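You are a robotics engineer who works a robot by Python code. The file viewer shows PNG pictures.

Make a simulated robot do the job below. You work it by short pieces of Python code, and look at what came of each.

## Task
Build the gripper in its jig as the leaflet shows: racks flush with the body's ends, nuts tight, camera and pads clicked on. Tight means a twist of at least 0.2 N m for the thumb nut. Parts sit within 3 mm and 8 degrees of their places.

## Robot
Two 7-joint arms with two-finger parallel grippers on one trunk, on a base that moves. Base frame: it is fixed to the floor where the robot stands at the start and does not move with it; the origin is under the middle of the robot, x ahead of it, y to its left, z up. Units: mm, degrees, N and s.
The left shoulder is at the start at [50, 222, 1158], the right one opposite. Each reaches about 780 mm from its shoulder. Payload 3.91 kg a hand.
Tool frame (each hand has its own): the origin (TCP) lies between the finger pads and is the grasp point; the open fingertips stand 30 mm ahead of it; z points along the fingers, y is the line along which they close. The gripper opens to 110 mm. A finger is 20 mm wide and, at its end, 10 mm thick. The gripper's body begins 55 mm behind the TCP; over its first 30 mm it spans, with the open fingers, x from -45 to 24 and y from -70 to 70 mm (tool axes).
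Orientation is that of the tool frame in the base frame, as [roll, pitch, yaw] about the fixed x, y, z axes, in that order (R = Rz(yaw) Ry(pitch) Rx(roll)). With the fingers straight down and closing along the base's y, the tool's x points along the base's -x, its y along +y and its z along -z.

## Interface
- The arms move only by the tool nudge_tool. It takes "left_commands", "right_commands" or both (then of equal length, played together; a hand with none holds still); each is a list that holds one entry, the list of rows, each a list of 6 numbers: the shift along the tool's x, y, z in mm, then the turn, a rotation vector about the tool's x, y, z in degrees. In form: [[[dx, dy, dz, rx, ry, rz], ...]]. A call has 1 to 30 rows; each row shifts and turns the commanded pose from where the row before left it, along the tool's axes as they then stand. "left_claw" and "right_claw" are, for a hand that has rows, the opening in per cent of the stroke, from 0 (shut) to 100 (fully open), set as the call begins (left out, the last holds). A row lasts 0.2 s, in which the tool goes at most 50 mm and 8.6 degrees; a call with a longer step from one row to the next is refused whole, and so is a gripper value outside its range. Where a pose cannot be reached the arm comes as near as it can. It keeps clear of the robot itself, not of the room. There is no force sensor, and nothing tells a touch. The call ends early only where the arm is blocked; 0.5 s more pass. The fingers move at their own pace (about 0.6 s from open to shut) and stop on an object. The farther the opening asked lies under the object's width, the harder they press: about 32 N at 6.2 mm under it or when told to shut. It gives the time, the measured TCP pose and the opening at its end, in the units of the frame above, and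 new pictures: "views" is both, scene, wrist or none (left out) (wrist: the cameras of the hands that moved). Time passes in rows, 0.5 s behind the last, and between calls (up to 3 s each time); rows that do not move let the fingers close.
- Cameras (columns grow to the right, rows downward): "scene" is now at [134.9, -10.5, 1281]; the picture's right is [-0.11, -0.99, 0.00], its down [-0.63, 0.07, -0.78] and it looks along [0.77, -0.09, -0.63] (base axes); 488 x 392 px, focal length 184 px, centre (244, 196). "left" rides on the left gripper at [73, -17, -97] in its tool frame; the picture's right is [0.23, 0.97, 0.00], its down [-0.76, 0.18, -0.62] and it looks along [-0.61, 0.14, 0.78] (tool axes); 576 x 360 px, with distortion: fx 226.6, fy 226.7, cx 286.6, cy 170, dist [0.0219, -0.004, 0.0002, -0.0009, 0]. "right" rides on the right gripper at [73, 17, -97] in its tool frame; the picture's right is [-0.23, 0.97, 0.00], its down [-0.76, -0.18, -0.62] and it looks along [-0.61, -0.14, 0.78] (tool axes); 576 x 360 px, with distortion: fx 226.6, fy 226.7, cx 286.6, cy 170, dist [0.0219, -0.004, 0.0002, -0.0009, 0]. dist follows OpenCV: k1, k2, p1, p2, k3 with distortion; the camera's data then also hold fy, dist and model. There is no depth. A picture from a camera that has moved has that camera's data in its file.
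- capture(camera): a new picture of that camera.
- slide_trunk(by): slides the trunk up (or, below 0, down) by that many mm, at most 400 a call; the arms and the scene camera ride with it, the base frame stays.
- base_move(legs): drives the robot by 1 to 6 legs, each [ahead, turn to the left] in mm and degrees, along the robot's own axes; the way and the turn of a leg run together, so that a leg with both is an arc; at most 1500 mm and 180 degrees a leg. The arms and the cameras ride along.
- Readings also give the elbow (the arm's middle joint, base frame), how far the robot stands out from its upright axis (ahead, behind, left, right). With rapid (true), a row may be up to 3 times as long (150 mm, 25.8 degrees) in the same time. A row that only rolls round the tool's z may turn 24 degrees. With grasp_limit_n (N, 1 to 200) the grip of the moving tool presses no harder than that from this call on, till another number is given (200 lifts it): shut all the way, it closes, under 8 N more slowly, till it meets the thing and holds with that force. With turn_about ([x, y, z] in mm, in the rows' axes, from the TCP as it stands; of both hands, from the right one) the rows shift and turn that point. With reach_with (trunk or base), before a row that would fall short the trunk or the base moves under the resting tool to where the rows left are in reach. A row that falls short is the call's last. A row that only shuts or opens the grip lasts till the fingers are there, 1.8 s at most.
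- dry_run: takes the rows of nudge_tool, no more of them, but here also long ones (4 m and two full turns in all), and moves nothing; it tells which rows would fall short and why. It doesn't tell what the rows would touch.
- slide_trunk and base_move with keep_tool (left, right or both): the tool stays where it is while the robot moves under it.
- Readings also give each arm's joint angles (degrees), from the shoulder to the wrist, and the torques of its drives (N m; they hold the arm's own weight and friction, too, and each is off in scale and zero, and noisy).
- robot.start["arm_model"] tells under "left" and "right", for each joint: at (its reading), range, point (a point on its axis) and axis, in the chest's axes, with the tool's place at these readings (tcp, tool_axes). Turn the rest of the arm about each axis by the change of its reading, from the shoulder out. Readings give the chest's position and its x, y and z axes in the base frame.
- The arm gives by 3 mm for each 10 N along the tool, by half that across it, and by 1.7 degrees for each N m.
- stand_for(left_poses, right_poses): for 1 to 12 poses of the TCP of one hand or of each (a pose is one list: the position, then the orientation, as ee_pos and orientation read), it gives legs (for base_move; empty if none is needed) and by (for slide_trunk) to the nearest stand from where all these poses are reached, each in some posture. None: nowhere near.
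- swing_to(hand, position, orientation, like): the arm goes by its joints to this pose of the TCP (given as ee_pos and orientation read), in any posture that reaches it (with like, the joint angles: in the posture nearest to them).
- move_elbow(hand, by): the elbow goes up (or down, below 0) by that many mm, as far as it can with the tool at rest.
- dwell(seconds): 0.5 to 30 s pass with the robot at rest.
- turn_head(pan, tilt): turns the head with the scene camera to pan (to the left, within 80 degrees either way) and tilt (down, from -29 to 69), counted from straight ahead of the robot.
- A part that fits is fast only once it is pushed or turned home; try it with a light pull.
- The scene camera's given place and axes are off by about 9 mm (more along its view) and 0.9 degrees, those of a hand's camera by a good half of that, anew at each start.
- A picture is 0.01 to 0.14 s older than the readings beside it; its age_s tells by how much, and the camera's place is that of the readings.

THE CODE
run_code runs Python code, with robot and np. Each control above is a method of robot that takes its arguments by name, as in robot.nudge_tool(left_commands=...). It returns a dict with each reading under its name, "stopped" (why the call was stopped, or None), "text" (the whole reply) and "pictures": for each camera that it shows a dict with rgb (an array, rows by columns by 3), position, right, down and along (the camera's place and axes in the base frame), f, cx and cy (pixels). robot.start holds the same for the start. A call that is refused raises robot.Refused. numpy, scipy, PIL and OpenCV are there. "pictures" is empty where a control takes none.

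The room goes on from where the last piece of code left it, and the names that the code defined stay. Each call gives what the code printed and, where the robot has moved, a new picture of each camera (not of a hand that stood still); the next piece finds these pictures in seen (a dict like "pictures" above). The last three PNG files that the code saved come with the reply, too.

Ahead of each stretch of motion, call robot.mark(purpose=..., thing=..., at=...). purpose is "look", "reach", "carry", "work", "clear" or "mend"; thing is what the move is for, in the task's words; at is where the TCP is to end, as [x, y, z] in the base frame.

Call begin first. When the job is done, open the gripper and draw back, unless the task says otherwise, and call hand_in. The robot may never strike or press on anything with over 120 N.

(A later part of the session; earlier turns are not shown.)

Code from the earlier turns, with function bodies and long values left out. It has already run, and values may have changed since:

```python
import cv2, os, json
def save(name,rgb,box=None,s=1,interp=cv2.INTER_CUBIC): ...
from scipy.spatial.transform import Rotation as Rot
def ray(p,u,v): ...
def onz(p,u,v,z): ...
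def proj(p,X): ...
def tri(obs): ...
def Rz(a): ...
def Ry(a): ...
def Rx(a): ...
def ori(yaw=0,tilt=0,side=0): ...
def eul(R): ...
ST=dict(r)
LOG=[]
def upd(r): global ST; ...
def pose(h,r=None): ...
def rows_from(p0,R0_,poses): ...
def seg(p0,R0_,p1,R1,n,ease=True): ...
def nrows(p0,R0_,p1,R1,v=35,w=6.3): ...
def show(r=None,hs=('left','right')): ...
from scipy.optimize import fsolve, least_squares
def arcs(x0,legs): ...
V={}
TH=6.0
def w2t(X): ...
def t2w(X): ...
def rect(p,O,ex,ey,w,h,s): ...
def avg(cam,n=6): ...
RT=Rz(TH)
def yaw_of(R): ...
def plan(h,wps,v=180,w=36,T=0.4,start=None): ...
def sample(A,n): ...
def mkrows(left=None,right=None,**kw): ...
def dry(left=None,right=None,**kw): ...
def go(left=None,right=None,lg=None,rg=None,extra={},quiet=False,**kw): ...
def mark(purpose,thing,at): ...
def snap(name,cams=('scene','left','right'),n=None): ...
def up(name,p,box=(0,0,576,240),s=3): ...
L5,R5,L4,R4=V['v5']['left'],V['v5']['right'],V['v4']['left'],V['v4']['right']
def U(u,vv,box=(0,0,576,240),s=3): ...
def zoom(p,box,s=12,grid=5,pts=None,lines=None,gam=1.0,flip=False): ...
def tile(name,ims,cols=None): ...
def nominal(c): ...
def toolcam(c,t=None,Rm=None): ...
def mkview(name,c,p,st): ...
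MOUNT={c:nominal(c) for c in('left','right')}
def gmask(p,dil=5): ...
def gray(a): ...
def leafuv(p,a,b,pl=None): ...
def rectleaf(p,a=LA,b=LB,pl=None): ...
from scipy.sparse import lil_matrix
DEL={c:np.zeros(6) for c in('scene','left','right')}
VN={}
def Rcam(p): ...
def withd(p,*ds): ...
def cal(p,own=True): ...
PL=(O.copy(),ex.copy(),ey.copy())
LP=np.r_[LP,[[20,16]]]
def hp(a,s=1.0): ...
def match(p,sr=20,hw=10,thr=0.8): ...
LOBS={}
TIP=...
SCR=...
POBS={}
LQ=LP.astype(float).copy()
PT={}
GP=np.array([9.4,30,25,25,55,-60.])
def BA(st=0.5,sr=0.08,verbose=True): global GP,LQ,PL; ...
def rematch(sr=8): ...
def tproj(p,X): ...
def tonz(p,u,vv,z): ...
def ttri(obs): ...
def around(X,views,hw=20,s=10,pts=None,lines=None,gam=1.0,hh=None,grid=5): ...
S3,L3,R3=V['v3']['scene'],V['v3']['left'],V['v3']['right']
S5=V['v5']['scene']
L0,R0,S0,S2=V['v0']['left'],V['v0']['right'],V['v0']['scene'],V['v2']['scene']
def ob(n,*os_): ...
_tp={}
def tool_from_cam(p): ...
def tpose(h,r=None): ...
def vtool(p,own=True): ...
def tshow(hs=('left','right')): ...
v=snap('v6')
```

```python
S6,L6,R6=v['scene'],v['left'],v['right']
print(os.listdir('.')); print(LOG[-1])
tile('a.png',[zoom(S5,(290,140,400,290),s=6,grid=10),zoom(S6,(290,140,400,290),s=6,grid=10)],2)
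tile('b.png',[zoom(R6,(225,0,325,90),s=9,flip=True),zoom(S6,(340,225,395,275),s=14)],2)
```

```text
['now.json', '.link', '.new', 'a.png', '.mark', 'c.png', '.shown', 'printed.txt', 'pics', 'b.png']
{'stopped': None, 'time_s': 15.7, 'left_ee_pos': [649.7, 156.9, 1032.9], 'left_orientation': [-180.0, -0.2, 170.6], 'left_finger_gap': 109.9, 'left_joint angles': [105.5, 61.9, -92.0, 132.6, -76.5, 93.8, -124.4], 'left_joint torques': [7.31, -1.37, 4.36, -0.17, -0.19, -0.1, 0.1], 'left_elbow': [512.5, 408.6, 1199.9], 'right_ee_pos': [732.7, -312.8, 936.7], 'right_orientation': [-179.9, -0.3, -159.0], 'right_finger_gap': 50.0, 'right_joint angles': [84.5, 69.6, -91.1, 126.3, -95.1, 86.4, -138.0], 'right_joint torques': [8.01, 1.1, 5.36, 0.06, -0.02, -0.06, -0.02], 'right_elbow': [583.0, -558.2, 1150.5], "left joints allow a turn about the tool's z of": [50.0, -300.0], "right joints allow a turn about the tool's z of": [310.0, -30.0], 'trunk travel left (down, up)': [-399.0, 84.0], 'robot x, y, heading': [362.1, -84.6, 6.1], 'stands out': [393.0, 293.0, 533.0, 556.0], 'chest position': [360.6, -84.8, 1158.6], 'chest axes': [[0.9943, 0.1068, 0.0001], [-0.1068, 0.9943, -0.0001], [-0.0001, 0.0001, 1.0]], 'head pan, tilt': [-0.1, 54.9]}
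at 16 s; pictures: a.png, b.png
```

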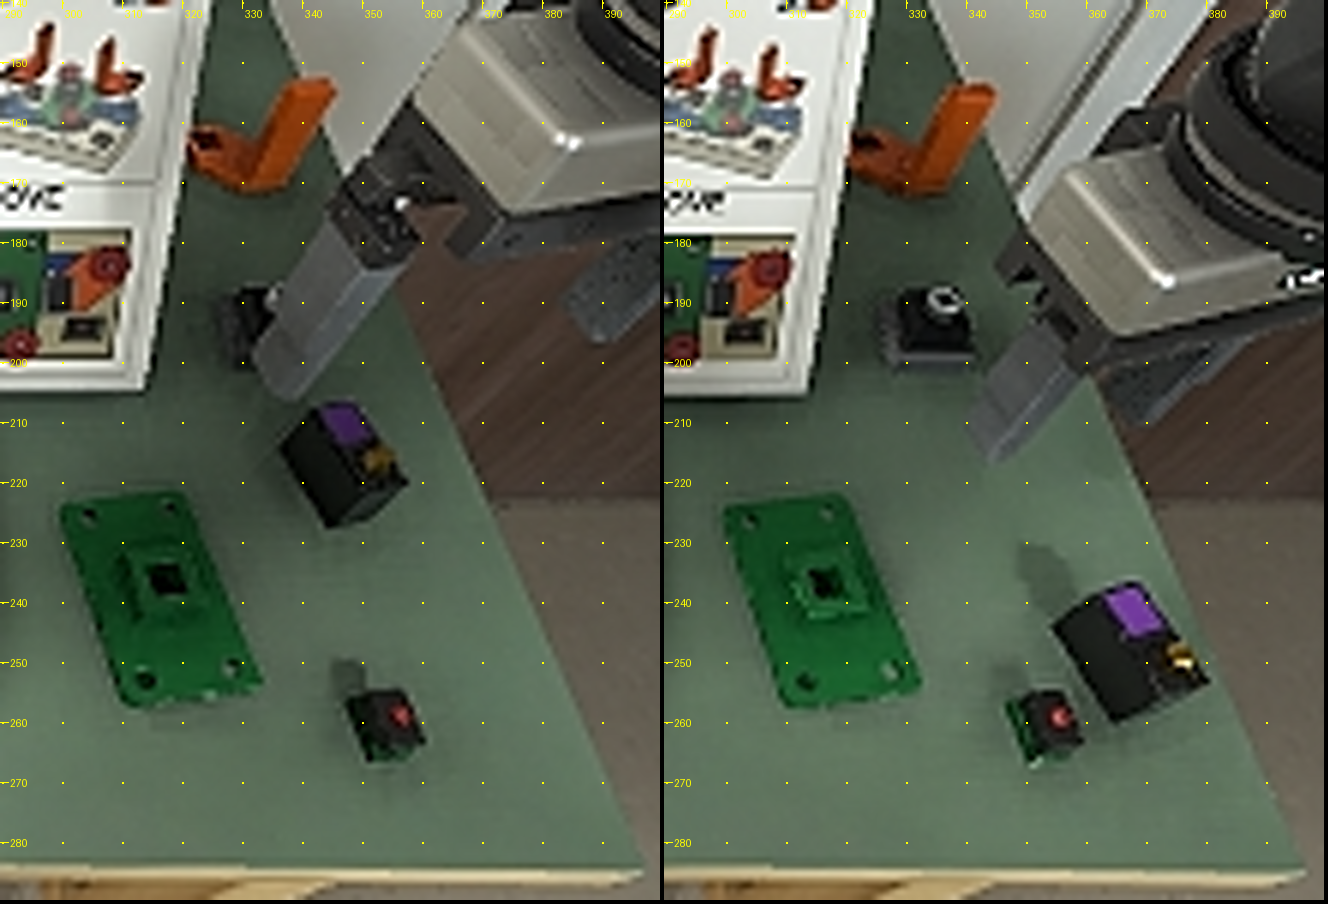

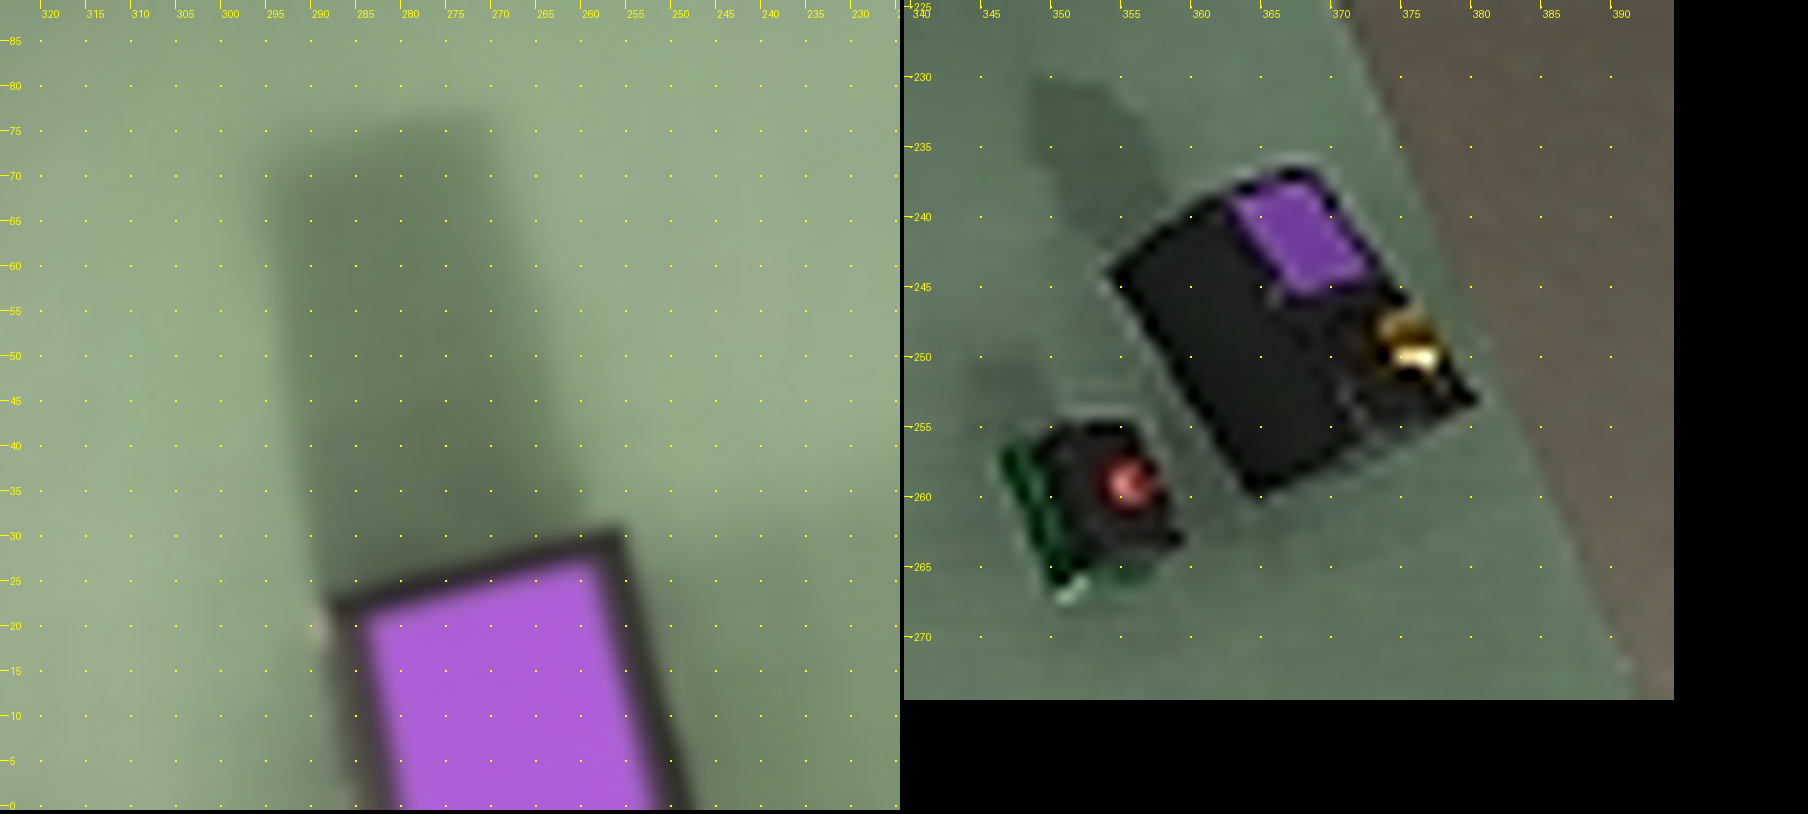

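```python
for c in v: LOBS['v6',c]=match(v[c],sr=8); print(c,len(LOBS['v6',c]))
BA()
print(ttri([(S6,369,236.3),(R6,255.3,31)]),ttri([(S6,362.3,238.5),(R6,288.5,23.3)]))
c=np.array([tonz(R6,255.3,31,882.5),tonz(R6,288.5,23.3,882.5),tonz(S6,380.5,253.2,882.5)]); print(c, np.degrees(np.arctan2(*(c[1]-c[0])[1::-1]))-90, np.linalg.norm(c[1]-c[0]), np.linalg.norm(c[2]-c[0]))
print('sw1',tonz(S6,355.5,259,865))
zoom(L6,(0,15,200,140),s=8,flip=True).save('c.png')
```

```text
scene 212
left 16
right 5
scene [10.32 -9.73 -5.28  0.34 -0.19 -0.15] +- [0.8  0.94 0.71 0.11 0.09 0.06]
left [-0.07 -0.82 -3.48  0.59  0.14 -0.24] +- [0.22 0.45 0.48 0.12 0.07 0.05]
right [-4.01  0.48  0.16 -0.17  0.6  -1.01] +- [0.19 0.46 0.48 0.13 0.07 0.05]
GP [  9.63  29.67  23.22  24.7   44.98 -63.47] mounts [ 75.72 -18.01 -99.21] [ 73.45  13.29 -97.18]
('v0', 'left') [ 0.42 -0.   -0.05 -0.03  0.07  0.02] 8 rms 0.16
('v0', 'scene') [ 0.12  0.23 -0.57 -0.02  0.02 -0.  ] 180 rms 0.07
('v2', 'scene') [ 0.06  0.32 -0.56  0.01 -0.    0.02] 211 rms 0.07
('v3', 'left') [-0.28  0.45  0.07 -0.04 -0.04 -0.07] 62 rms 0.07
('v3', 'right') [-0.9   0.22  0.44 -0.03 -0.06 -0.01] 54 rms 0.11
('v3', 'scene') [-0.03 -0.12  0.27  0.01 -0.   -0.01] 259 rms 0.06
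('v4', 'left') [ 0.49 -0.19 -0.51  0.04 -0.04  0.01] 98 rms 0.05
('v4', 'right') [0.2  0.02 0.1  0.02 0.01 0.  ] 33 rms 0.10
('v4', 'scene') [ 0.01 -0.16  0.29  0.   -0.    0.  ] 259 rms 0.06
('v5', 'right') [-0.39 -0.68 -0.44  0.07  0.01 -0.03] 6 rms 0.20
('v5', 'scene') [-0.07 -0.17  0.2   0.01 -0.01 -0.  ] 260 rms 0.06
('v6', 'left') [ 0.46 -0.07  0.11  0.01  0.06 -0.  ] 16 rms 0.07
('v6', 'right') [-0.38  0.37  0.33 -0.02 -0.07  0.04] 5 rms 0.10
('v6', 'scene') [-0.05 -0.12  0.2   0.   -0.   -0.  ] 212 rms 0.06
('tip', 'left') [-0.05  0.09 -0.05 -0.4   0.43  0.34 -0.17 -0.17]
('scr', 'left') [ 0.08 -0.06 -0.13  0.3  -0.11  0.03 -0.06 -0.25]
('tip', 'right') [ 0.09 -0.    0.53 -0.05  0.28 -0.18 -0.14  0.32]
('scr', 'right') [-0.15  0.29 -0.03  0.02 -0.02  0.04 -0.03 -0.35]
bodyBR [147.13 -80.84 883.62] +- [0.49 0.52 0.86] res [0.16 0.39 0.2  0.14]
swR_BR [ 90.28 -72.22 884.02] +- [0.49 0.53 0.83] res [0.31 0.27 0.05]
screwR [104.81 -92.76 854.47] +- [0.56 0.86 1.31] res [0.25 0.08]
mpBR [115.87 -34.82 882.43] +- [1.29 0.98 1.83] res [0. 0.]
mpFL [ 94.58   6.19 883.91] +- [1.16 0.84 1.77] res [0. 0.]
mpFR [ 94.78 -34.46 883.41] +- [1.18 0.97 1.78] res [0.16 0.23]
bodyFR [ 62.82 -79.88 884.11] +- [1.1  1.11 1.76] res [0.43 0.94]
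pinFLtop [ 71.37  12.8  910.4 ] +- [0.99 0.78 1.55] res [0.18 0.26]
pinFRtop [ 70.79 -20.21 919.51] +- [0.98 0.85 1.51] res [0.17 0.25]
pinFLbase [ 71.01  13.15 885.23] +- [1.04 0.81 1.72] res [0.11 0.15]
pinFRbase [ 71.23 -20.88 884.51] +- [1.06 0.91 1.73] res [0.25 0.37]
m_bfl [ 121.7  -256.92  852.16] +- [0.62 0.44 1.96] res [0.13 0.12 0.16]
m_tfr [ 126.56 -275.61  882.22] +- [0.64 0.45 1.86] res [0.06 0.22 0.2 ]
tabFL [ -3.29 319.41 845.22] +- [0.82 0.95 1.57] res [0.49 0.44 0.33 0.01]
leaf O [ 338.58  233.39 1118.3 ] [ 0.01 -1.   -0.  ] [-0.5  -0.   -0.86]
(array([  86.8, -287.7,  882.8]), [0.6, 0.6]) (array([  81.4, -269.4,  884.8]), [1.2, 1.2])
[[  87.4 -287.5  882.5]
 [  82.7 -268.9  882.5]
 [  48.7 -297.6  882.5]] 14.027129193658865 19.228480928444657 39.971523003971946
sw1 [  41.7 -251.3  865. ]
at 16 s; pictures: c.png
```

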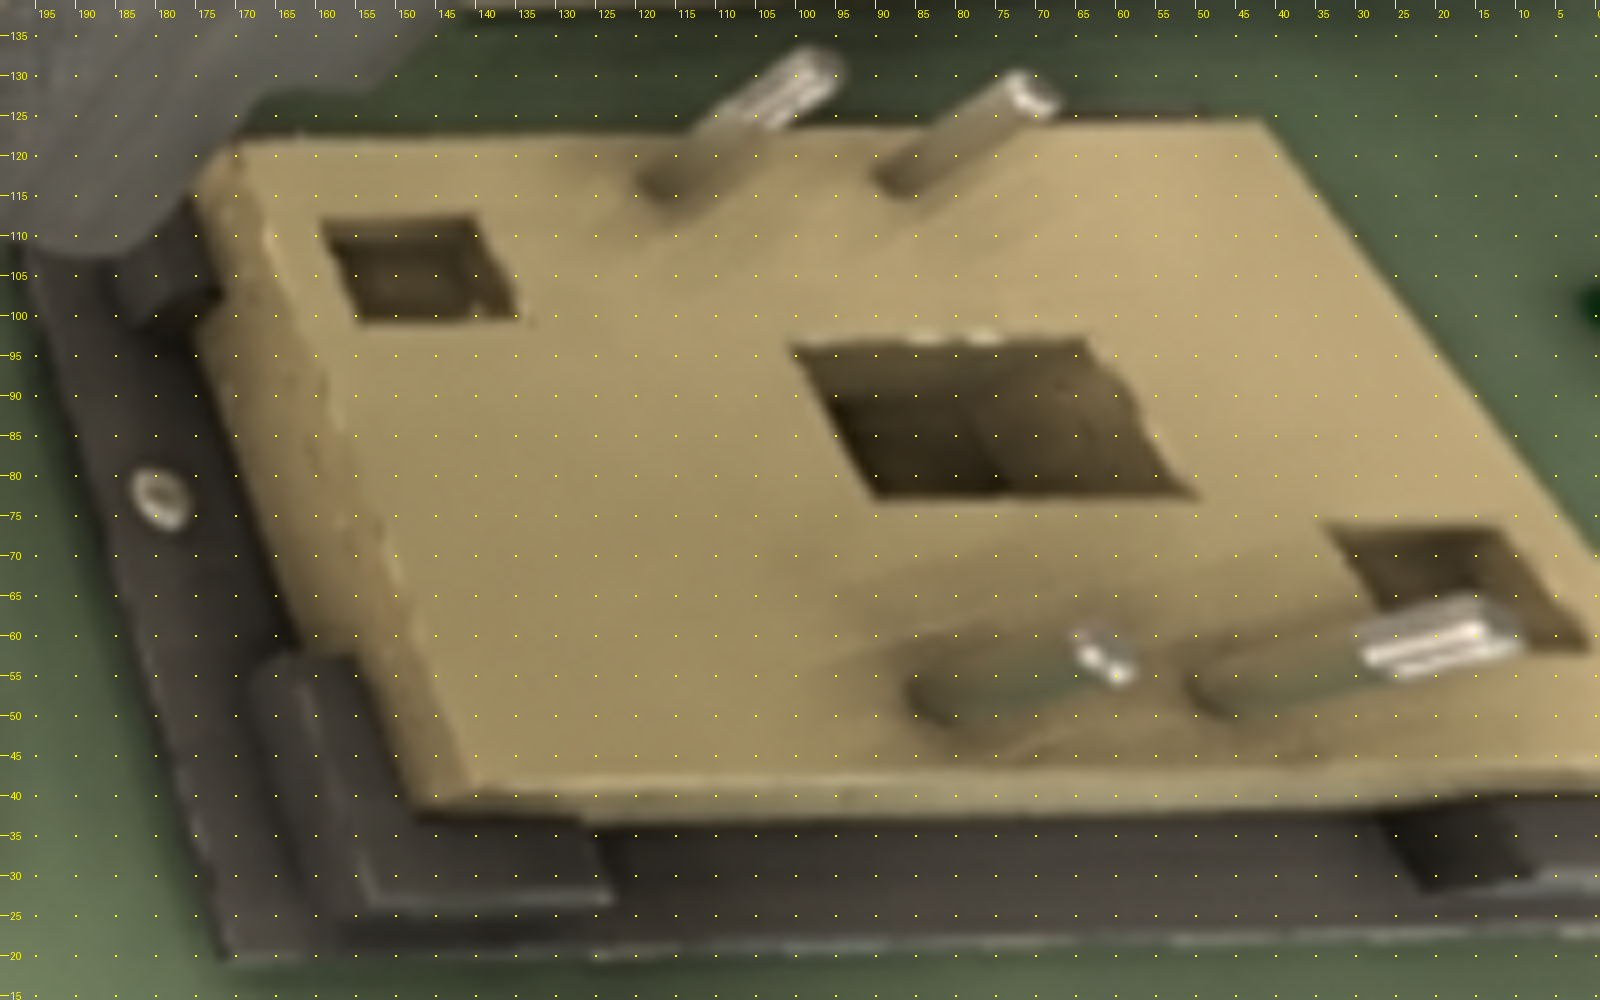

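```python
def addob(n,*os_): POBS.setdefault(n,[]).extend([(p['name'],p['cam'],u,vv) for p,u,vv in os_])
POBS.pop('bodyFR'); 
for n,u,vv in [('bodyBR',41.5,124.5),('swR_BR',12,73.5),('mpBR',63.7,97),('mpFL',90.3,76.8),('mpFR',49,77.3),('pinFLtop',61,57.3),('pinFRtop',13,61),('pinFLbase',82,52.5),('pinFRbase',47,53)]: addob(n,(L6,u,vv))
ob('bodyBL',(S3,209.5,211.3),(L6,170,122)); ob('swL_BL',(S3,213,216.5),(L6,159.7,112.3)); ob('mpBL',(S3,236.5,223.5),(L6,101,96.5)); ob('screwL',(S3,204.5,232.7),(L6,179.3,77))
ob('pinBLtop',(S3,233.7,206.3),(L6,97.5,131)); ob('pinBRtop',(S3,249,209),(L6,70,128))
BA(verbose=False)
for n in PT: print(n,w2t(PT[n]))
ZB=884.0
for n,u,vv in [('bodyFL',140,41),('swL_BR',140,112.7),('swL_FR',133.8,99.7),('swL_FL',154.3,99),('swR_BL',34.5,74.2),('swR_FR',0,58),('pinBLb',116.7,116.5),('pinBRb',87.5,117.3)]: print(n,tonz(L6,u,vv,ZB))
def tplane(p,u,vv,n,d):
    o,r_=ray(cal(p),u,vv); o=w2t(o); r_=RT.T@r_; n=np.array(n,float); return o+r_*(d-o@n)/(r_@n)
print('mp floor',tplane(L6,76,83,[0,1,0],-34.5),tplane(L6,88,90,[1,0,0],115.7),'sw floor',tplane(L6,150,108.5,[1,0,0],133.5))
mark('reach','the motor',[65.9,-283.1,905])
go(right=[([65.9,-283.1,935],ori(14.5,0))],rg=42)
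v=snap('v7',('right','scene')); R7=v['right']
tile('a.png',around([65.9,-283.1,882],[R7],hw=45,s=12,gam=.8))
```

```text
bodyBR [147.1 -80.8 883.5]
swR_BR [ 90.2 -71.6 883.3]
screwR [104.8 -92.7 854.3]
mpBR [115.2 -34.3 883.4]
mpFL [ 94.8   6.3 883.4]
mpFR [ 93.7 -33.7 885.5]
bodyFR [ 62.8 -79.9 884.1]
pinFLtop [ 71.   13.1 911. ]
pinFRtop [ 71.  -20.1 920.2]
pinFLbase [ 71.6  12.9 885.1]
pinFRbase [ 71.4 -20.8 885.1]
m_bfl [ 121.7 -256.9  852. ]
m_tfr [ 126.6 -275.6  882. ]
tabFL [ -3.2 319.4 845.3]
bodyBL [146.1  72.6 886.7]
swL_BL [135.   63.4 883.6]
mpBL [115.    7.3 884.5]
screwL [105.   85.1 854.4]
pinBLtop [139.   13.  919.3]
pinBRtop [138.6 -21.3 911.1]
bodyFL [ 63.5  72.3 884. ]
swL_BR [135.   40.9 884. ]
swL_FR [119.7  40.7 884. ]
swL_FL [119.5  63.5 884. ]
swR_BL [ 90.7 -47.9 884. ]
swR_FR [ 75.  -70.4 884. ]
pinBLb [138.9  12.2 884. ]
pinBRb [138.9 -21.6 884. ]
mp floor [107.6 -34.5 858.3] [115.7 -24.9 858.9] sw floor [133.5  49.2 875.9]
right [68.77, -282.79, 932.77] read [  68.6 -284.7  933.1] yaw 14.46 z-axis [0.36, -0.01] gap 42.1 
   q [81.9, 84.0, -91.1, 141.5, -98.1, 84.8, -136.5] tq [5.18, 0.4, 4.34, 0.39, 0.1, 0.07, 0.03] elb [-102.  -517.5 1152.4]
t 17.2 stopped None base [-202.1   -0.5] 0.1 chest [-203.5   -0.6 1158.6]
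at 17 s; pictures: scene, right, a.png
```

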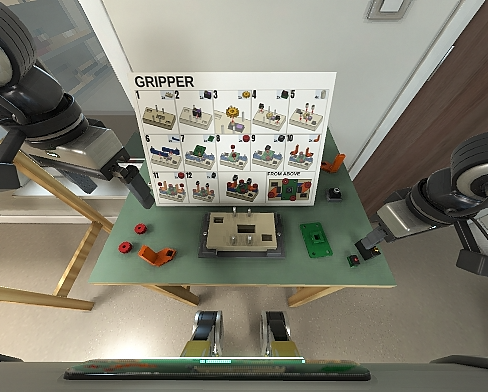

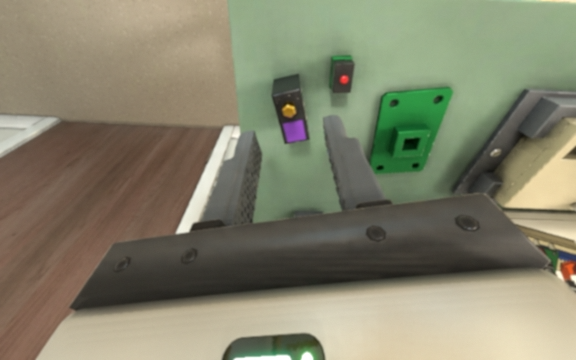

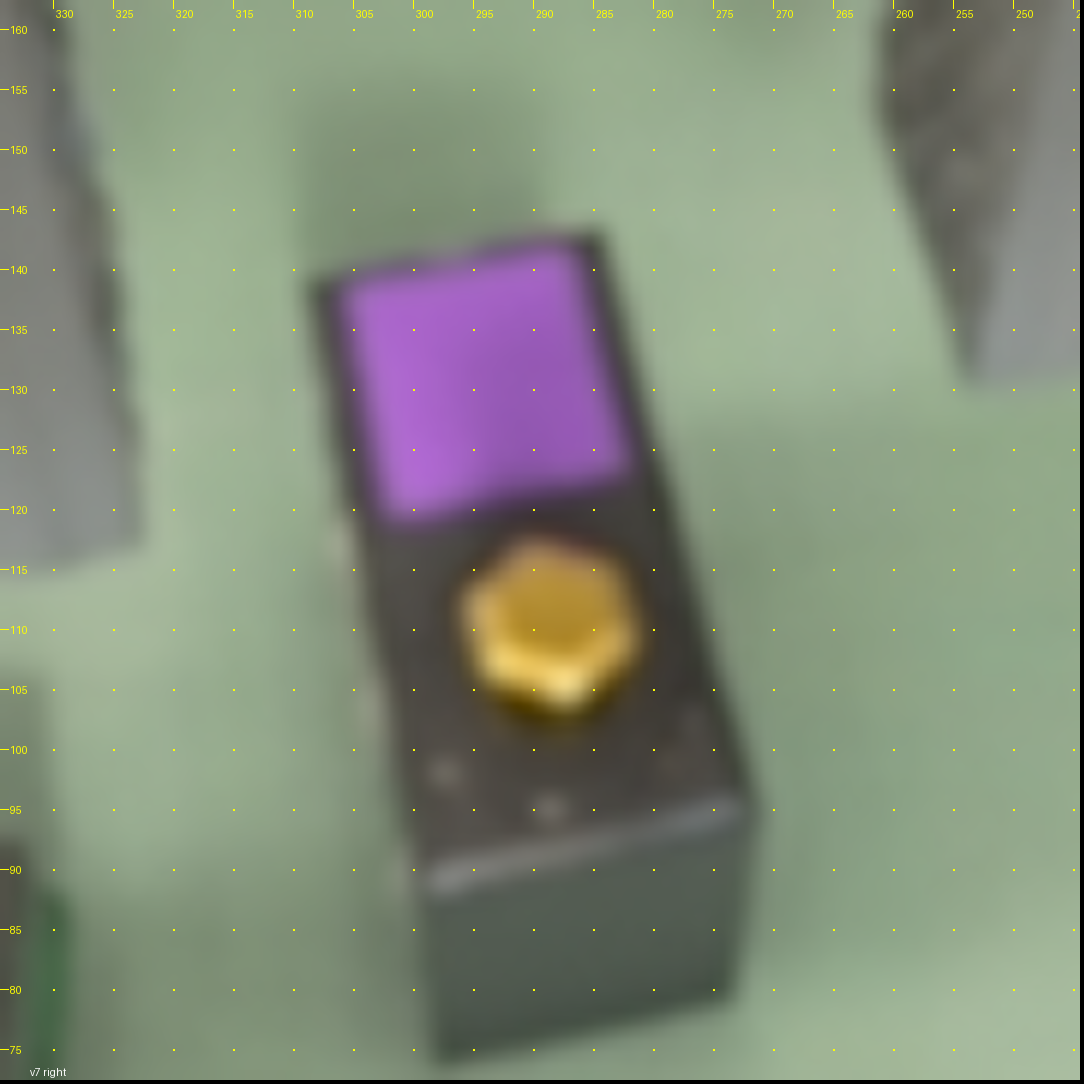

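```python
def fitpose(model,obs,x0,free,sig=None,verbose=True):
    """model(x)-> dict name->point (table frame); obs: list of (view,name,u,v)"""
    x0=dict(x0)
    def res(f):
        x=dict(x0); x.update(zip(free,f)); M=model(x)
        r=[tproj(p,M[n])[0]-[u,vv] for p,n,u,vv in obs]
        pr=[(x[k]-x0[k])/s_*0.3 for k,s_ in (sig or {}).items()]
        return np.r_[np.ravel(r),pr]
    s=least_squares(res,[x0[k] for k in free]); x=dict(x0); x.update(zip(free,s.x))
    sd=0.3*np.sqrt(np.diag(np.linalg.pinv(s.jac.T@s.jac)))
    if verbose: print({k:'%.2f+-%.2f'%(x[k],e) for k,e in zip(free,sd)},'res',np.round(s.fun[:2*len(obs)],1))
    return x
def boxm(x):
    R=Rz(x['yaw']); c=np.array([x['x'],x['y'],0]); M={}
    for a,sa in(('f',-1),('b',1)):
        for b,sb in(('l',1),('r',-1)):
            for t,z in(('t',x['z']),('u',x['z']-x['h'])): M[t+a+b]=c+R@[sa*x['l']/2,sb*x['w']/2,z]
    return M
ob7=[(R7,'tbl',309,139.7),(R7,'tbr',284.3,143.7),(R7,'tfr',271,95.5),(R7,'tfl',300,89),(R7,'ufl',298.5,73.3),(R7,'ufr',273.3,79),(R6,'tbr',255.3,31),(R6,'tbl',288.5,23.3),(S6,'tfr',380.5,253.2),(S6,'tbr',369,236.3),(S6,'ufl',364.3,260.3),(S6,'ubl',353.7,244)]
mo=fitpose(boxm,ob7,dict(x=66,y=-283,z=882,yaw=15,l=39,w=19,h=35),['x','y','z','yaw','l','w','h'])
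print(vtool(R7)); g=R7['gap']/2
print(proj(toolcam('right',*MOUNT['right']),[[9.6,-g,29.7],[-9.6,-g,29.7],[9.6,g,29.7]]))
tile('a.png',[zoom(R7,(320,45,365,100),s=14,flip=True,gam=.8),zoom(R7,(360,78,460,180),s=9,flip=True,gam=.8)])
```

```text
{'x': '66.07+-0.11', 'y': '-282.52+-0.07', 'z': '883.79+-0.32', 'yaw': '14.14+-0.18', 'l': '38.52+-0.15', 'w': '19.17+-0.14', 'h': '33.17+-0.52'} res [-0.5  0.1 -0.9  0.5 -0.  -0.5 -0.   0.1 -0.4  0.1  0.1 -0.3  0.4 -0.2  0.7 -0.4 -0.3 -0.7 -0.2 -0.5 -0.5 -0.9  0.2 -0.7]
(array([  68.8, -282.8,  932.8]), array([[-1. , -0.2,  0. ],
       [-0.2,  1. , -0. ],
       [-0. , -0. , -1. ]]))
[[254.8 129.8]
 [263.1 154.4]
 [321.7 117. ]]
at 17 s; pictures: a.png
```

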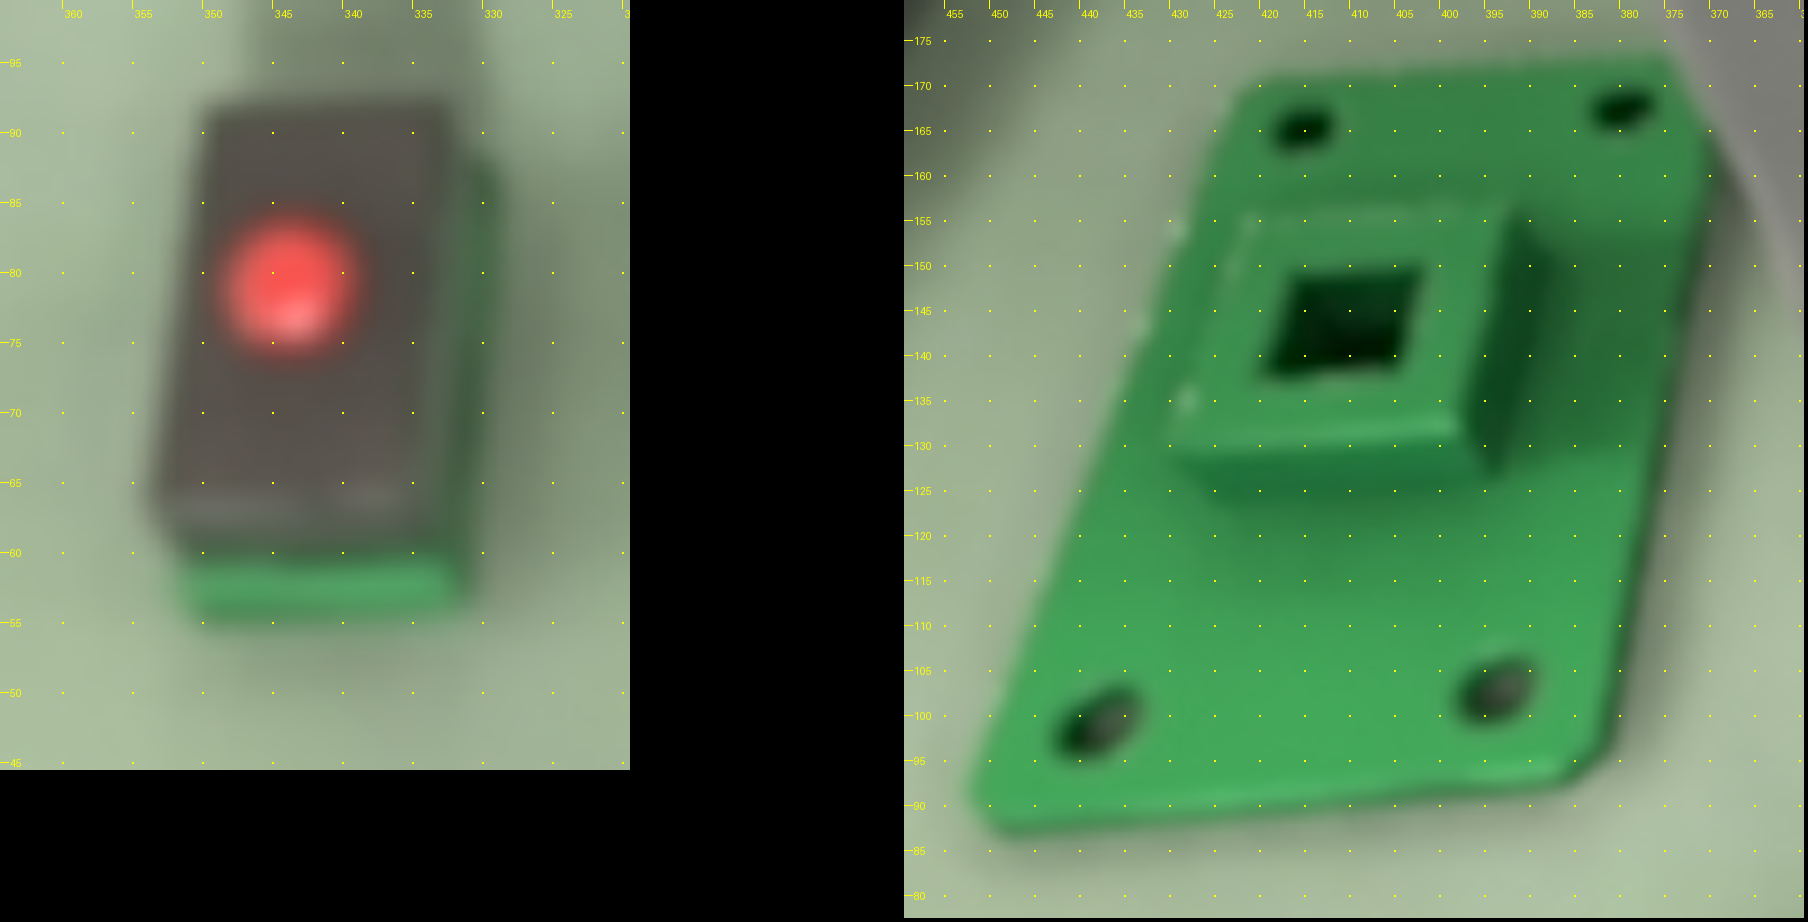

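```python
def tipuv(p,off=0):
    g=p['gap']/2+off; w,tz=GP[:2]; return proj(toolcam(p['cam'],*MOUNT[p['cam']]),[[w,-g,tz],[-w,-g,tz],[w,g,tz],[-w,g,tz]])
tile('a.png',[zoom(p,(u-18,vv-18,u+18,vv+18),s=14,pts=tipuv(p)) for p in (R7,R6) for u,vv in tipuv(p)[:3]],3)
```

```text
at 17 s; pictures: a.png
```

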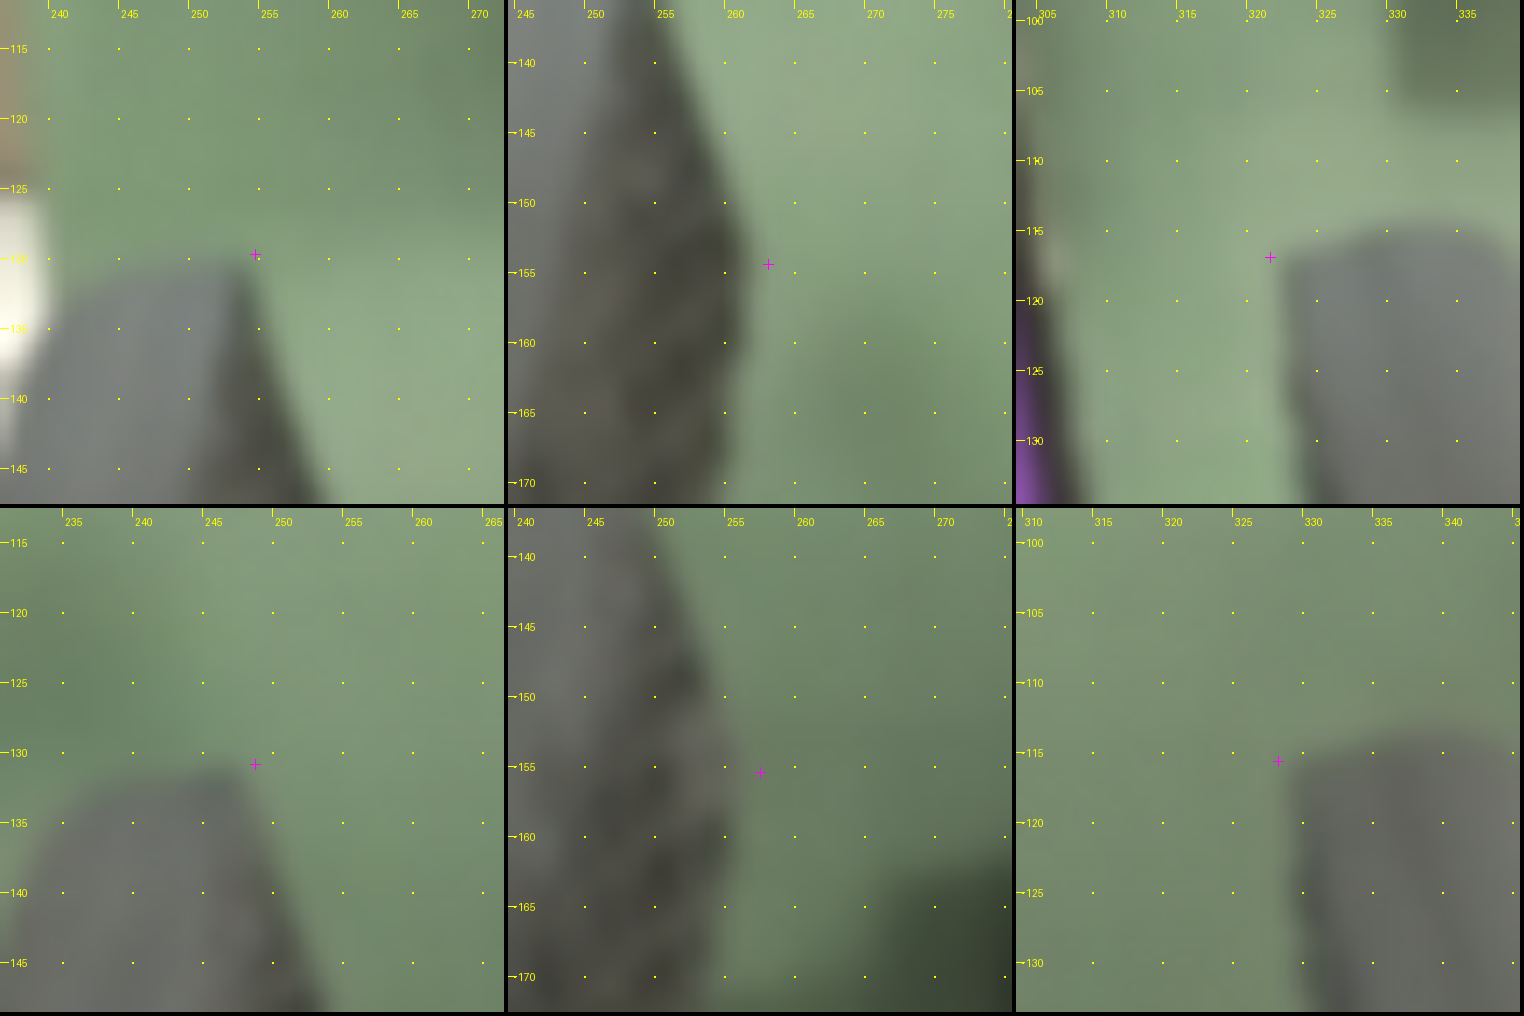

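```python
import inspect
TIPS=[(c,109.9,i,*TIP[c][i]) for c in TIP for i in range(4)]+[('right',42.1,0,254.1,129.9),('right',42.1,1,262.1,154.2),('right',42.1,2,322.5,116.7),('right',50.,0,248.0,130.9),('right',50.,2,329.0,115.4)]
GP=np.r_[GP,0.3]
def BA(st=0.5,sr=0.08,verbose=1,its=8):
    global PL,LQ,GP
    views=sorted(set([k for k in LOBS if LOBS[k]])|set((o[0],o[1]) for n in POBS for o in POBS[n]))
    names=list(POBS)
    for n in names:
        if n not in PT: PT[n]=tri([(cal(V[o[0]][o[1]]),o[2],o[3]) for o in POBS[n]])[0]
    cs=['scene','left','right']; nv=len(views); i_v=18; i_pl=i_v+6*nv; i_g=i_pl+6; i_q=i_g+7; i_p=i_q+2*len(LQ)
    x0=np.r_[np.concatenate([DEL[c] for c in cs]),np.concatenate([VN.get(k,np.zeros(6)) for k in views]),np.zeros(6),GP,LQ.ravel(),np.array([PT[n] for n in names]).ravel()]
    O_,ex_,ey_=PL; Rp=np.stack([ex_,ey_,np.cross(ex_,ey_)],1); Cn=O_+220*ex_+155*ey_
    def plane(x):
        R=Rp@Rot.from_rotvec(np.radians(x[i_pl+3:i_pl+6])).as_matrix(); c_=Cn+x[i_pl:i_pl+3]; return c_-220*R[:,0]-155*R[:,1],R[:,0],R[:,1]
    def res(x,sp=False,parts=False):
        out=[];dep=[];tags=[]
        def add(r,d,t): out.append(np.ravel(r)); dep.append(d); tags.append(t)
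        o_,e1,e2=plane(x); Q=x[i_q:i_p].reshape(-1,2); X=o_+Q[:,:1]*e1+Q[:,1:]*e2; Pn=x[i_p:].reshape(-1,3)
        for j,k in enumerate(views):
            ci=cs.index(k[1]); q=withd(V[k[0]][k[1]],x[6*ci:6*ci+6],x[i_v+6*j:i_v+6*j+6]); base=list(range(6*ci,6*ci+6))+list(range(i_v+6*j,i_v+6*j+6))
            ks=list(LOBS.get(k,{}))
            if ks: add((proj(q,X[ks])-np.array([LOBS[k][i] for i in ks]))/0.25,[base+list(range(i_pl,i_pl+6))+[i_q+2*i,i_q+2*i+1] for i in ks for _ in(0,1)] if sp else 0,('leaf',)+k)
            for ni,n in enumerate(names):
                for o in POBS[n]:
                    if (o[0],o[1])==k: add((proj(q,Pn[ni])[0]-o[2:4])/0.4,[base+list(range(i_p+3*ni,i_p+3*ni+3))]*2,(n,)+k)
            add(x[i_v+6*j:i_v+6*j+6]/([st]*3+[sr]*3),[[i_v+6*j+i] for i in range(6)],('prior',)+k)
        for ci,c in enumerate(cs): add(x[6*ci:6*ci+6]/([8]*3+[.8]*3 if ci==0 else [4]*3+[.5]*3),[[6*ci+i] for i in range(6)],('mount',c))
        w,tz,sx,y1,y2,sz,off=x[i_g:i_q]
        for ci,c in((1,'left'),(2,'right')):
            q=withd(toolcam(c),x[6*ci:6*ci+6]); d=list(range(6*ci,6*ci+6))+list(range(i_g,i_q)); T_=[t for t in TIPS if t[0]==c]
            add((proj(q,[[w*(1,-1)[t[2]%2],(t[1]/2+off)*(-1,1)[t[2]//2],tz] for t in T_])-np.array([t[3:] for t in T_]))/0.3,[d]*(2*len(T_)),('tip',c))
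            add((proj(q,[[sx,-y2,sz],[sx,-y1,sz],[sx,y1,sz],[sx,y2,sz]])-SCR[c])/0.4,[d]*8,('scr',c))
        add([(tz-29.7)/0.8,off/0.6],[[i_g+1],[i_g+6]],('tz',))
        add((Q-LP)/30.,[[i_q+i] for i in range(2*len(Q))],('q',))
        if parts: return dict(zip(tags,out))
        r=np.concatenate(out)
        if sp:
            S=lil_matrix((len(r),len(x)),dtype=int); i=0
            for d in dep:
                for row in d: S[i,row]=1; i+=1
            return S
        return r
    from scipy.optimize._numdiff import approx_derivative, group_columns
    S=res(x0,sp=True).tocsc(); gr=group_columns(S); x=x0.copy()
    for it in range(its):
        r=res(x); J=approx_derivative(res,x,method='2-point',abs_step=1e-4,sparsity=(S,gr)); w=1/np.sqrt(1+(r/2.5)**2) if it else np.ones(len(r))
        Jw=J.multiply(w[:,None]).tocsr(); Hh=(Jw.T@Jw).toarray(); dx=-np.linalg.solve(Hh+1e-4*np.eye(len(x)),Jw.T@(w*r)); x=x+dx
        if abs(dx).max()<0.02: break
    sd=np.sqrt(np.diag(np.linalg.inv(Hh+1e-4*np.eye(len(x)))))
    for ci,c in enumerate(cs): DEL[c]=x[6*ci:6*ci+6]
    for j,k in enumerate(views): VN[k]=x[i_v+6*j:i_v+6*j+6]
    PL=plane(x); LQ=x[i_q:i_p].reshape(-1,2); GP=x[i_g:i_q]
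    for ni,n in enumerate(names): PT[n]=x[i_p+3*ni:i_p+3*ni+3]
    for c in('left','right'):
        q=withd(toolcam(c),DEL[c]); MOUNT[c]=(q['position'],Rcam(q))
    if verbose:
        with np.printoptions(precision=2):
            for ci,c in enumerate(cs): print(c,DEL[c],'+-',sd[6*ci:6*ci+6])
            print('GP',GP,'mounts',MOUNT['left'][0],MOUNT['right'][0],'chi2',(res(x)**2).sum()); pr=res(x,parts=True)
            for k in views:
                if k[1]!='scene' or verbose>1: print(k,'world',RT.T@Rcam(V[k[0]][k[1]])@VN[k][:3],VN[k][3:],len(LOBS.get(k,{})),'rms %.2f'%(0.25*np.sqrt(np.mean(pr[('leaf',)+k]**2))) if ('leaf',)+k in pr else '')
            if verbose>1:
                for k in pr:
                    if k[0] in('tip','scr'): print(k,pr[k]*(.3 if k[0]=='tip' else .4))
                for ni,n in enumerate(names): print(n,w2t(PT[n]),'+-',sd[i_p+3*ni:i_p+3*ni+3],'res',np.array([np.linalg.norm(pr[k])*.4 for k in pr if k[0]==n]))
            print('leaf O',w2t(PL[0]),RT.T@PL[1],RT.T@PL[2],'bodyBR',w2t(PT['bodyBR']))
addob('screwR',(R7,495.5,152.8)) if False else None
BA()
mo=fitpose(boxm,ob7,mo,['x','y','z','yaw','l','w','h'])
mark('reach','the motor',[mo['x'],mo['y'],mo['z']+23.2])
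go(right=[([mo['x'],mo['y'],mo['z']+23.2],ori(mo['yaw'],0))],rg=32,v=60)
def grip(h,gap,lim=None,n=1):
    a={h+'_commands':[[[0.]*6]*n],h+'_claw':float(np.clip(gap/1.1,0,100))}
    if lim: a['grasp_limit_n']=lim
    upd(robot.nudge_tool(**a)); tshow((h,))
```

```text
scene [ 10.21 -10.04  -6.09   0.35  -0.17  -0.16] +- [0.65 0.8  0.83 0.1  0.07 0.06]
left [-0.05 -0.93 -5.06  0.51  0.12 -0.26] +- [0.18 0.5  0.7  0.1  0.06 0.05]
right [-4.14  0.38 -1.38 -0.26  0.65 -1.  ] +- [0.16 0.5  0.7  0.11 0.06 0.05]
GP [  9.72  29.92  23.54  25.02  45.57 -64.25   0.72] mounts [  76.78  -18.23 -100.37] [ 74.49  13.4  -98.32] chi2 323.5796181177543
('v0', 'left') world [-0.    0.29  0.05] [-0.03  0.07  0.01] 8 rms 0.08
('v3', 'left') world [ 0.48 -0.64  0.29] [-0.05 -0.07 -0.08] 62 rms 0.06
('v3', 'right') world [ 0.4  -0.48 -0.18] [-0.03 -0.03  0.  ] 54 rms 0.10
('v4', 'left') world [-0.74  0.21  0.01] [ 0.05 -0.07  0.01] 98 rms 0.05
('v4', 'right') world [ 0.16  0.85 -0.08] [0.04 0.01 0.01] 33 rms 0.10
('v5', 'right') world [-0.86 -0.08  0.09] [ 0.06  0.04 -0.04] 6 rms 0.15
('v6', 'left') world [ 0.09  0.06 -0.29] [ 0.    0.03 -0.  ] 16 rms 0.06
('v6', 'right') world [ 0.45 -0.19  0.21] [-0.03 -0.02  0.05] 5 rms 0.08
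leaf O [ 336.85  233.35 1120.28] [ 0.01 -1.   -0.  ] [-0.5  -0.   -0.87] bodyBR [145.99 -80.69 885.66]
{'x': '65.31+-0.11', 'y': '-282.42+-0.07', 'z': '884.91+-0.32', 'yaw': '14.34+-0.18', 'l': '38.54+-0.15', 'w': '19.19+-0.14', 'h': '33.02+-0.52'} res [-0.3  0.  -0.7  0.4  0.  -0.4  0.   0.1 -0.4  0.1  0.1 -0.3  0.3 -0.1  0.5 -0.3 -0.3 -0.5 -0.2 -0.4 -0.4 -0.7  0.2 -0.5]
right [63.22, -282.28, 908.81] read [  64.4 -283.6  910. ] yaw 14.49 z-axis [-0.22, -0.08] gap 32.1 
   q [78.2, 83.4, -93.6, 141.1, -102.9, 81.7, -135.6] tq [5.23, 1.28, 4.28, 0.83, 0.01, -0.06, 0.04] elb [-100.  -515.2 1143.6]
t 18.3 stopped None base [-202.1   -0.5] 0.1 chest [-203.5   -0.6 1158.6]
at 18 s; pictures: scene, right
```

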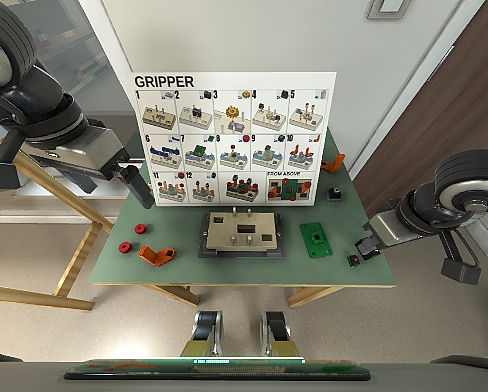

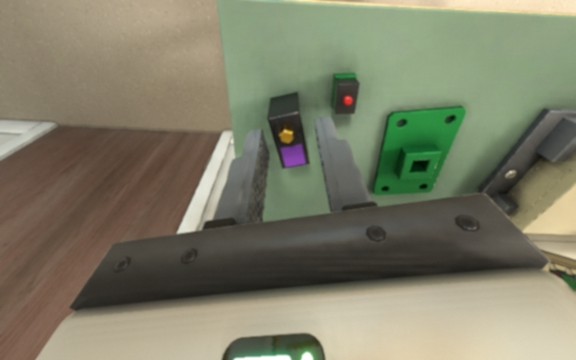

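```python
grip('right',0)
v=snap('v8',('right',)); R8=v['right']
def boxlines(x,col=(0,255,255)):
    M=boxm(x); return [([M[k] for k in('tfl','tfr','tbr','tbl','tfl','ufl','ufr','tfr')],col)]
tile('a.png',around([65,-282.4,880],[R8],hw=45,s=12,gam=.8,lines=boxlines(mo)))
```

```text
right [63.32, -282.13, 909.0] read [  64.4 -283.5  910.1] yaw 14.51 z-axis [-0.23, -0.06] gap 19.0 
   q [78.2, 83.4, -93.6, 141.1, -102.9, 81.6, -135.7] tq [5.27, 1.52, 4.33, 0.67, -0.02, -0.02, -0.02] elb [-100.  -515.2 1143.6]
t 18.9 stopped None base [-202.1   -0.5] 0.1 chest [-203.5   -0.6 1158.6]
at 19 s; pictures: scene, right, a.png
```

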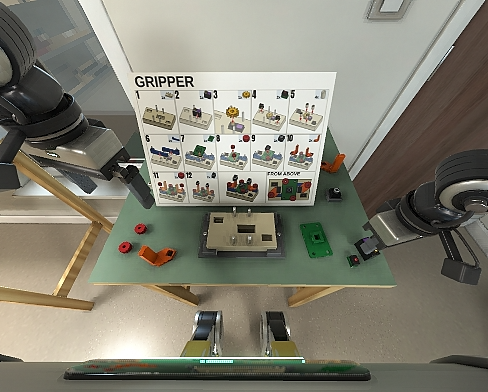

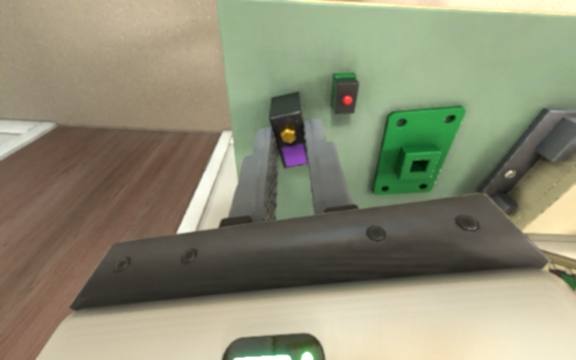

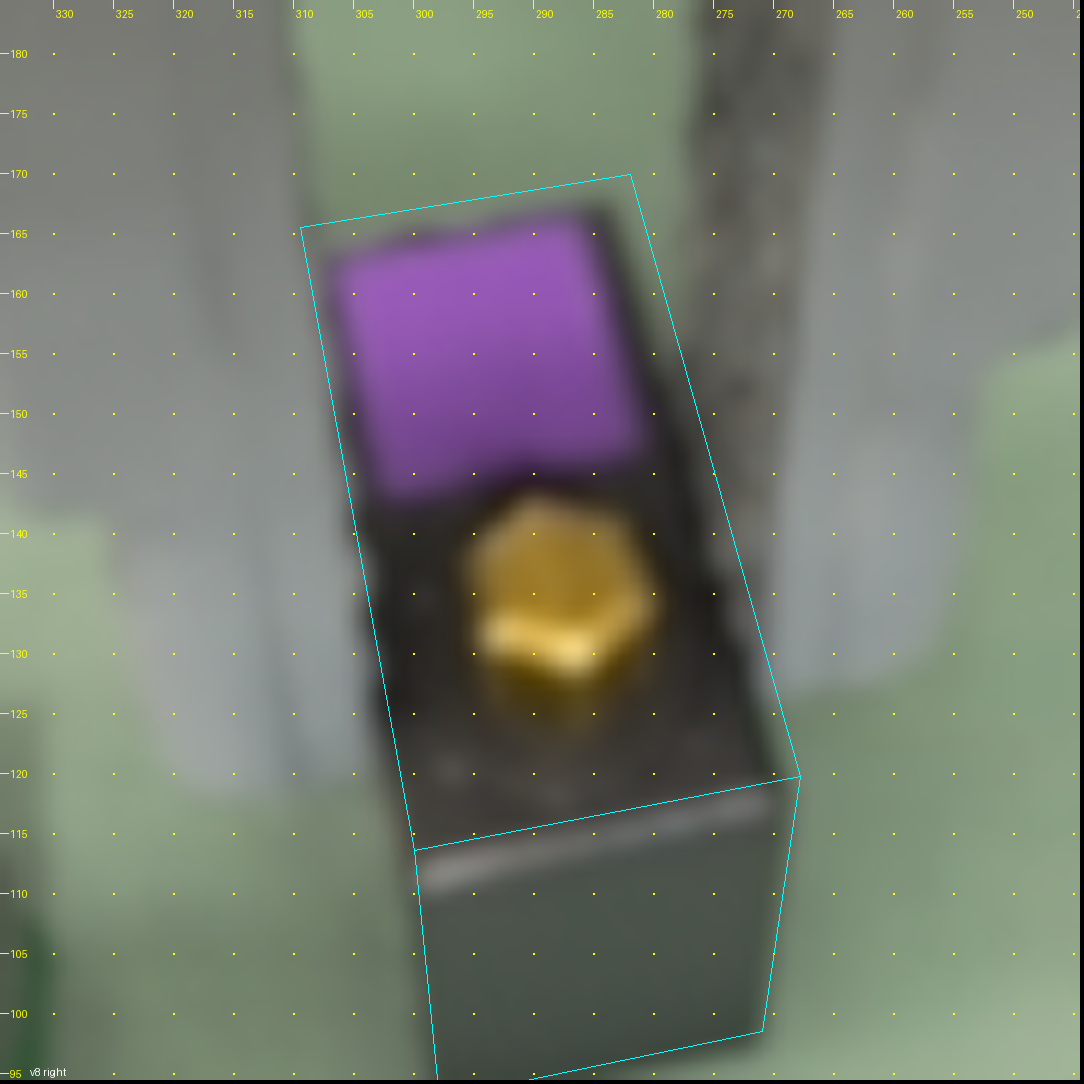

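```python
ob8=[(R8,'tbl',308,163.5),(R8,'tbr',283.3,168),(R8,'tfr',269,118.3),(R8,'tfl',300,111.5)]
m8=fitpose(boxm,ob8,mo,['x','y','z','yaw'],sig={'z':0.7})
tp,tR=vtool(R8); offm=tR.T@(np.array([m8['x'],m8['y'],m8['z']])-tp); print('motor top centre in tool',np.round(offm,2),'yaw',m8['yaw']-yaw_of(tR))
BA(verbose=0)
for n in('mpBR','mpBL','mpFL','mpFR','bodyBR','bodyBL'): print(n,w2t(PT[n]))
MP=np.mean([w2t(PT[n]) for n in('mpBR','mpBL','mpFL','mpFR')],0); print(MP)
Rt=ori(-90,0); tgt=np.array([MP[0],MP[1],925+33])-Rt@offm; print(tgt)
wp=[([64,-282,960],ori(14,0),100),([95,-150,1000],ori(-45,0)),([tgt[0],tgt[1],1000],Rt),(tgt,Rt,80)]
dry(right=wp)
```

```text
{'x': '65.16+-0.29', 'y': '-282.20+-0.10', 'z': '882.91+-0.47', 'yaw': '14.15+-0.26'} res [ 1.4  0.1 -1.1 -0.  -0.6 -0.3  0.3  0.4]
motor top centre in tool [-1.9 -0.5 26.1] yaw -0.35947802363650005
mpBR [114.1 -34.3 885.4]
mpBL [114.    7.1 886.5]
mpFL [ 93.9   6.1 885.3]
mpFR [ 92.7 -33.7 887.5]
bodyBR [146.  -80.7 885.7]
bodyBL [145.1  72.3 888.6]
[103.7 -13.7 886.2]
[104.2 -11.8 984.1]
rows 20 every row is in reach
at 19 s; pictures: scene
```

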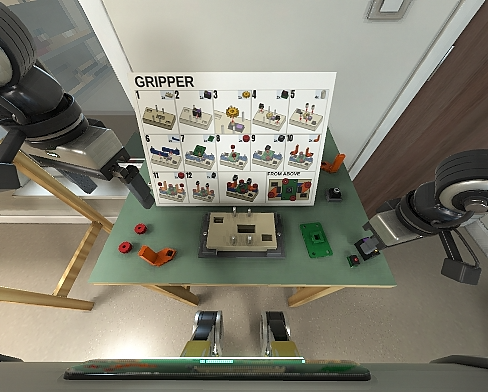

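```python
mark('carry','the motor',[tgt[0],tgt[1],919])
go(right=wp)
v=snap('v9'); R9,L9,S9=v['right'],v['left'],v['scene']
up('a.png',R9); tile('b.png',[zoom(L9,(0,20,160,200),s=6,flip=True,grid=10)])
```

```text
right [106.05, -12.67, 985.87] read [106.4 -14.2 985.2] yaw -89.85 z-axis [-0.03, 0.43] gap 19.0 
   q [94.7, 19.3, -90.3, 118.7, -85.5, 88.6, 9.3] tq [11.89, -0.24, 6.3, -0.81, 0.1, 0.01, 0.0] elb [ 133.2 -300.9 1180.6]
t 23.3 stopped None base [-202.1   -0.5] 0.1 chest [-203.8   -0.7 1156.9]
at 23 s; pictures: scene, right, a.png, b.png
```

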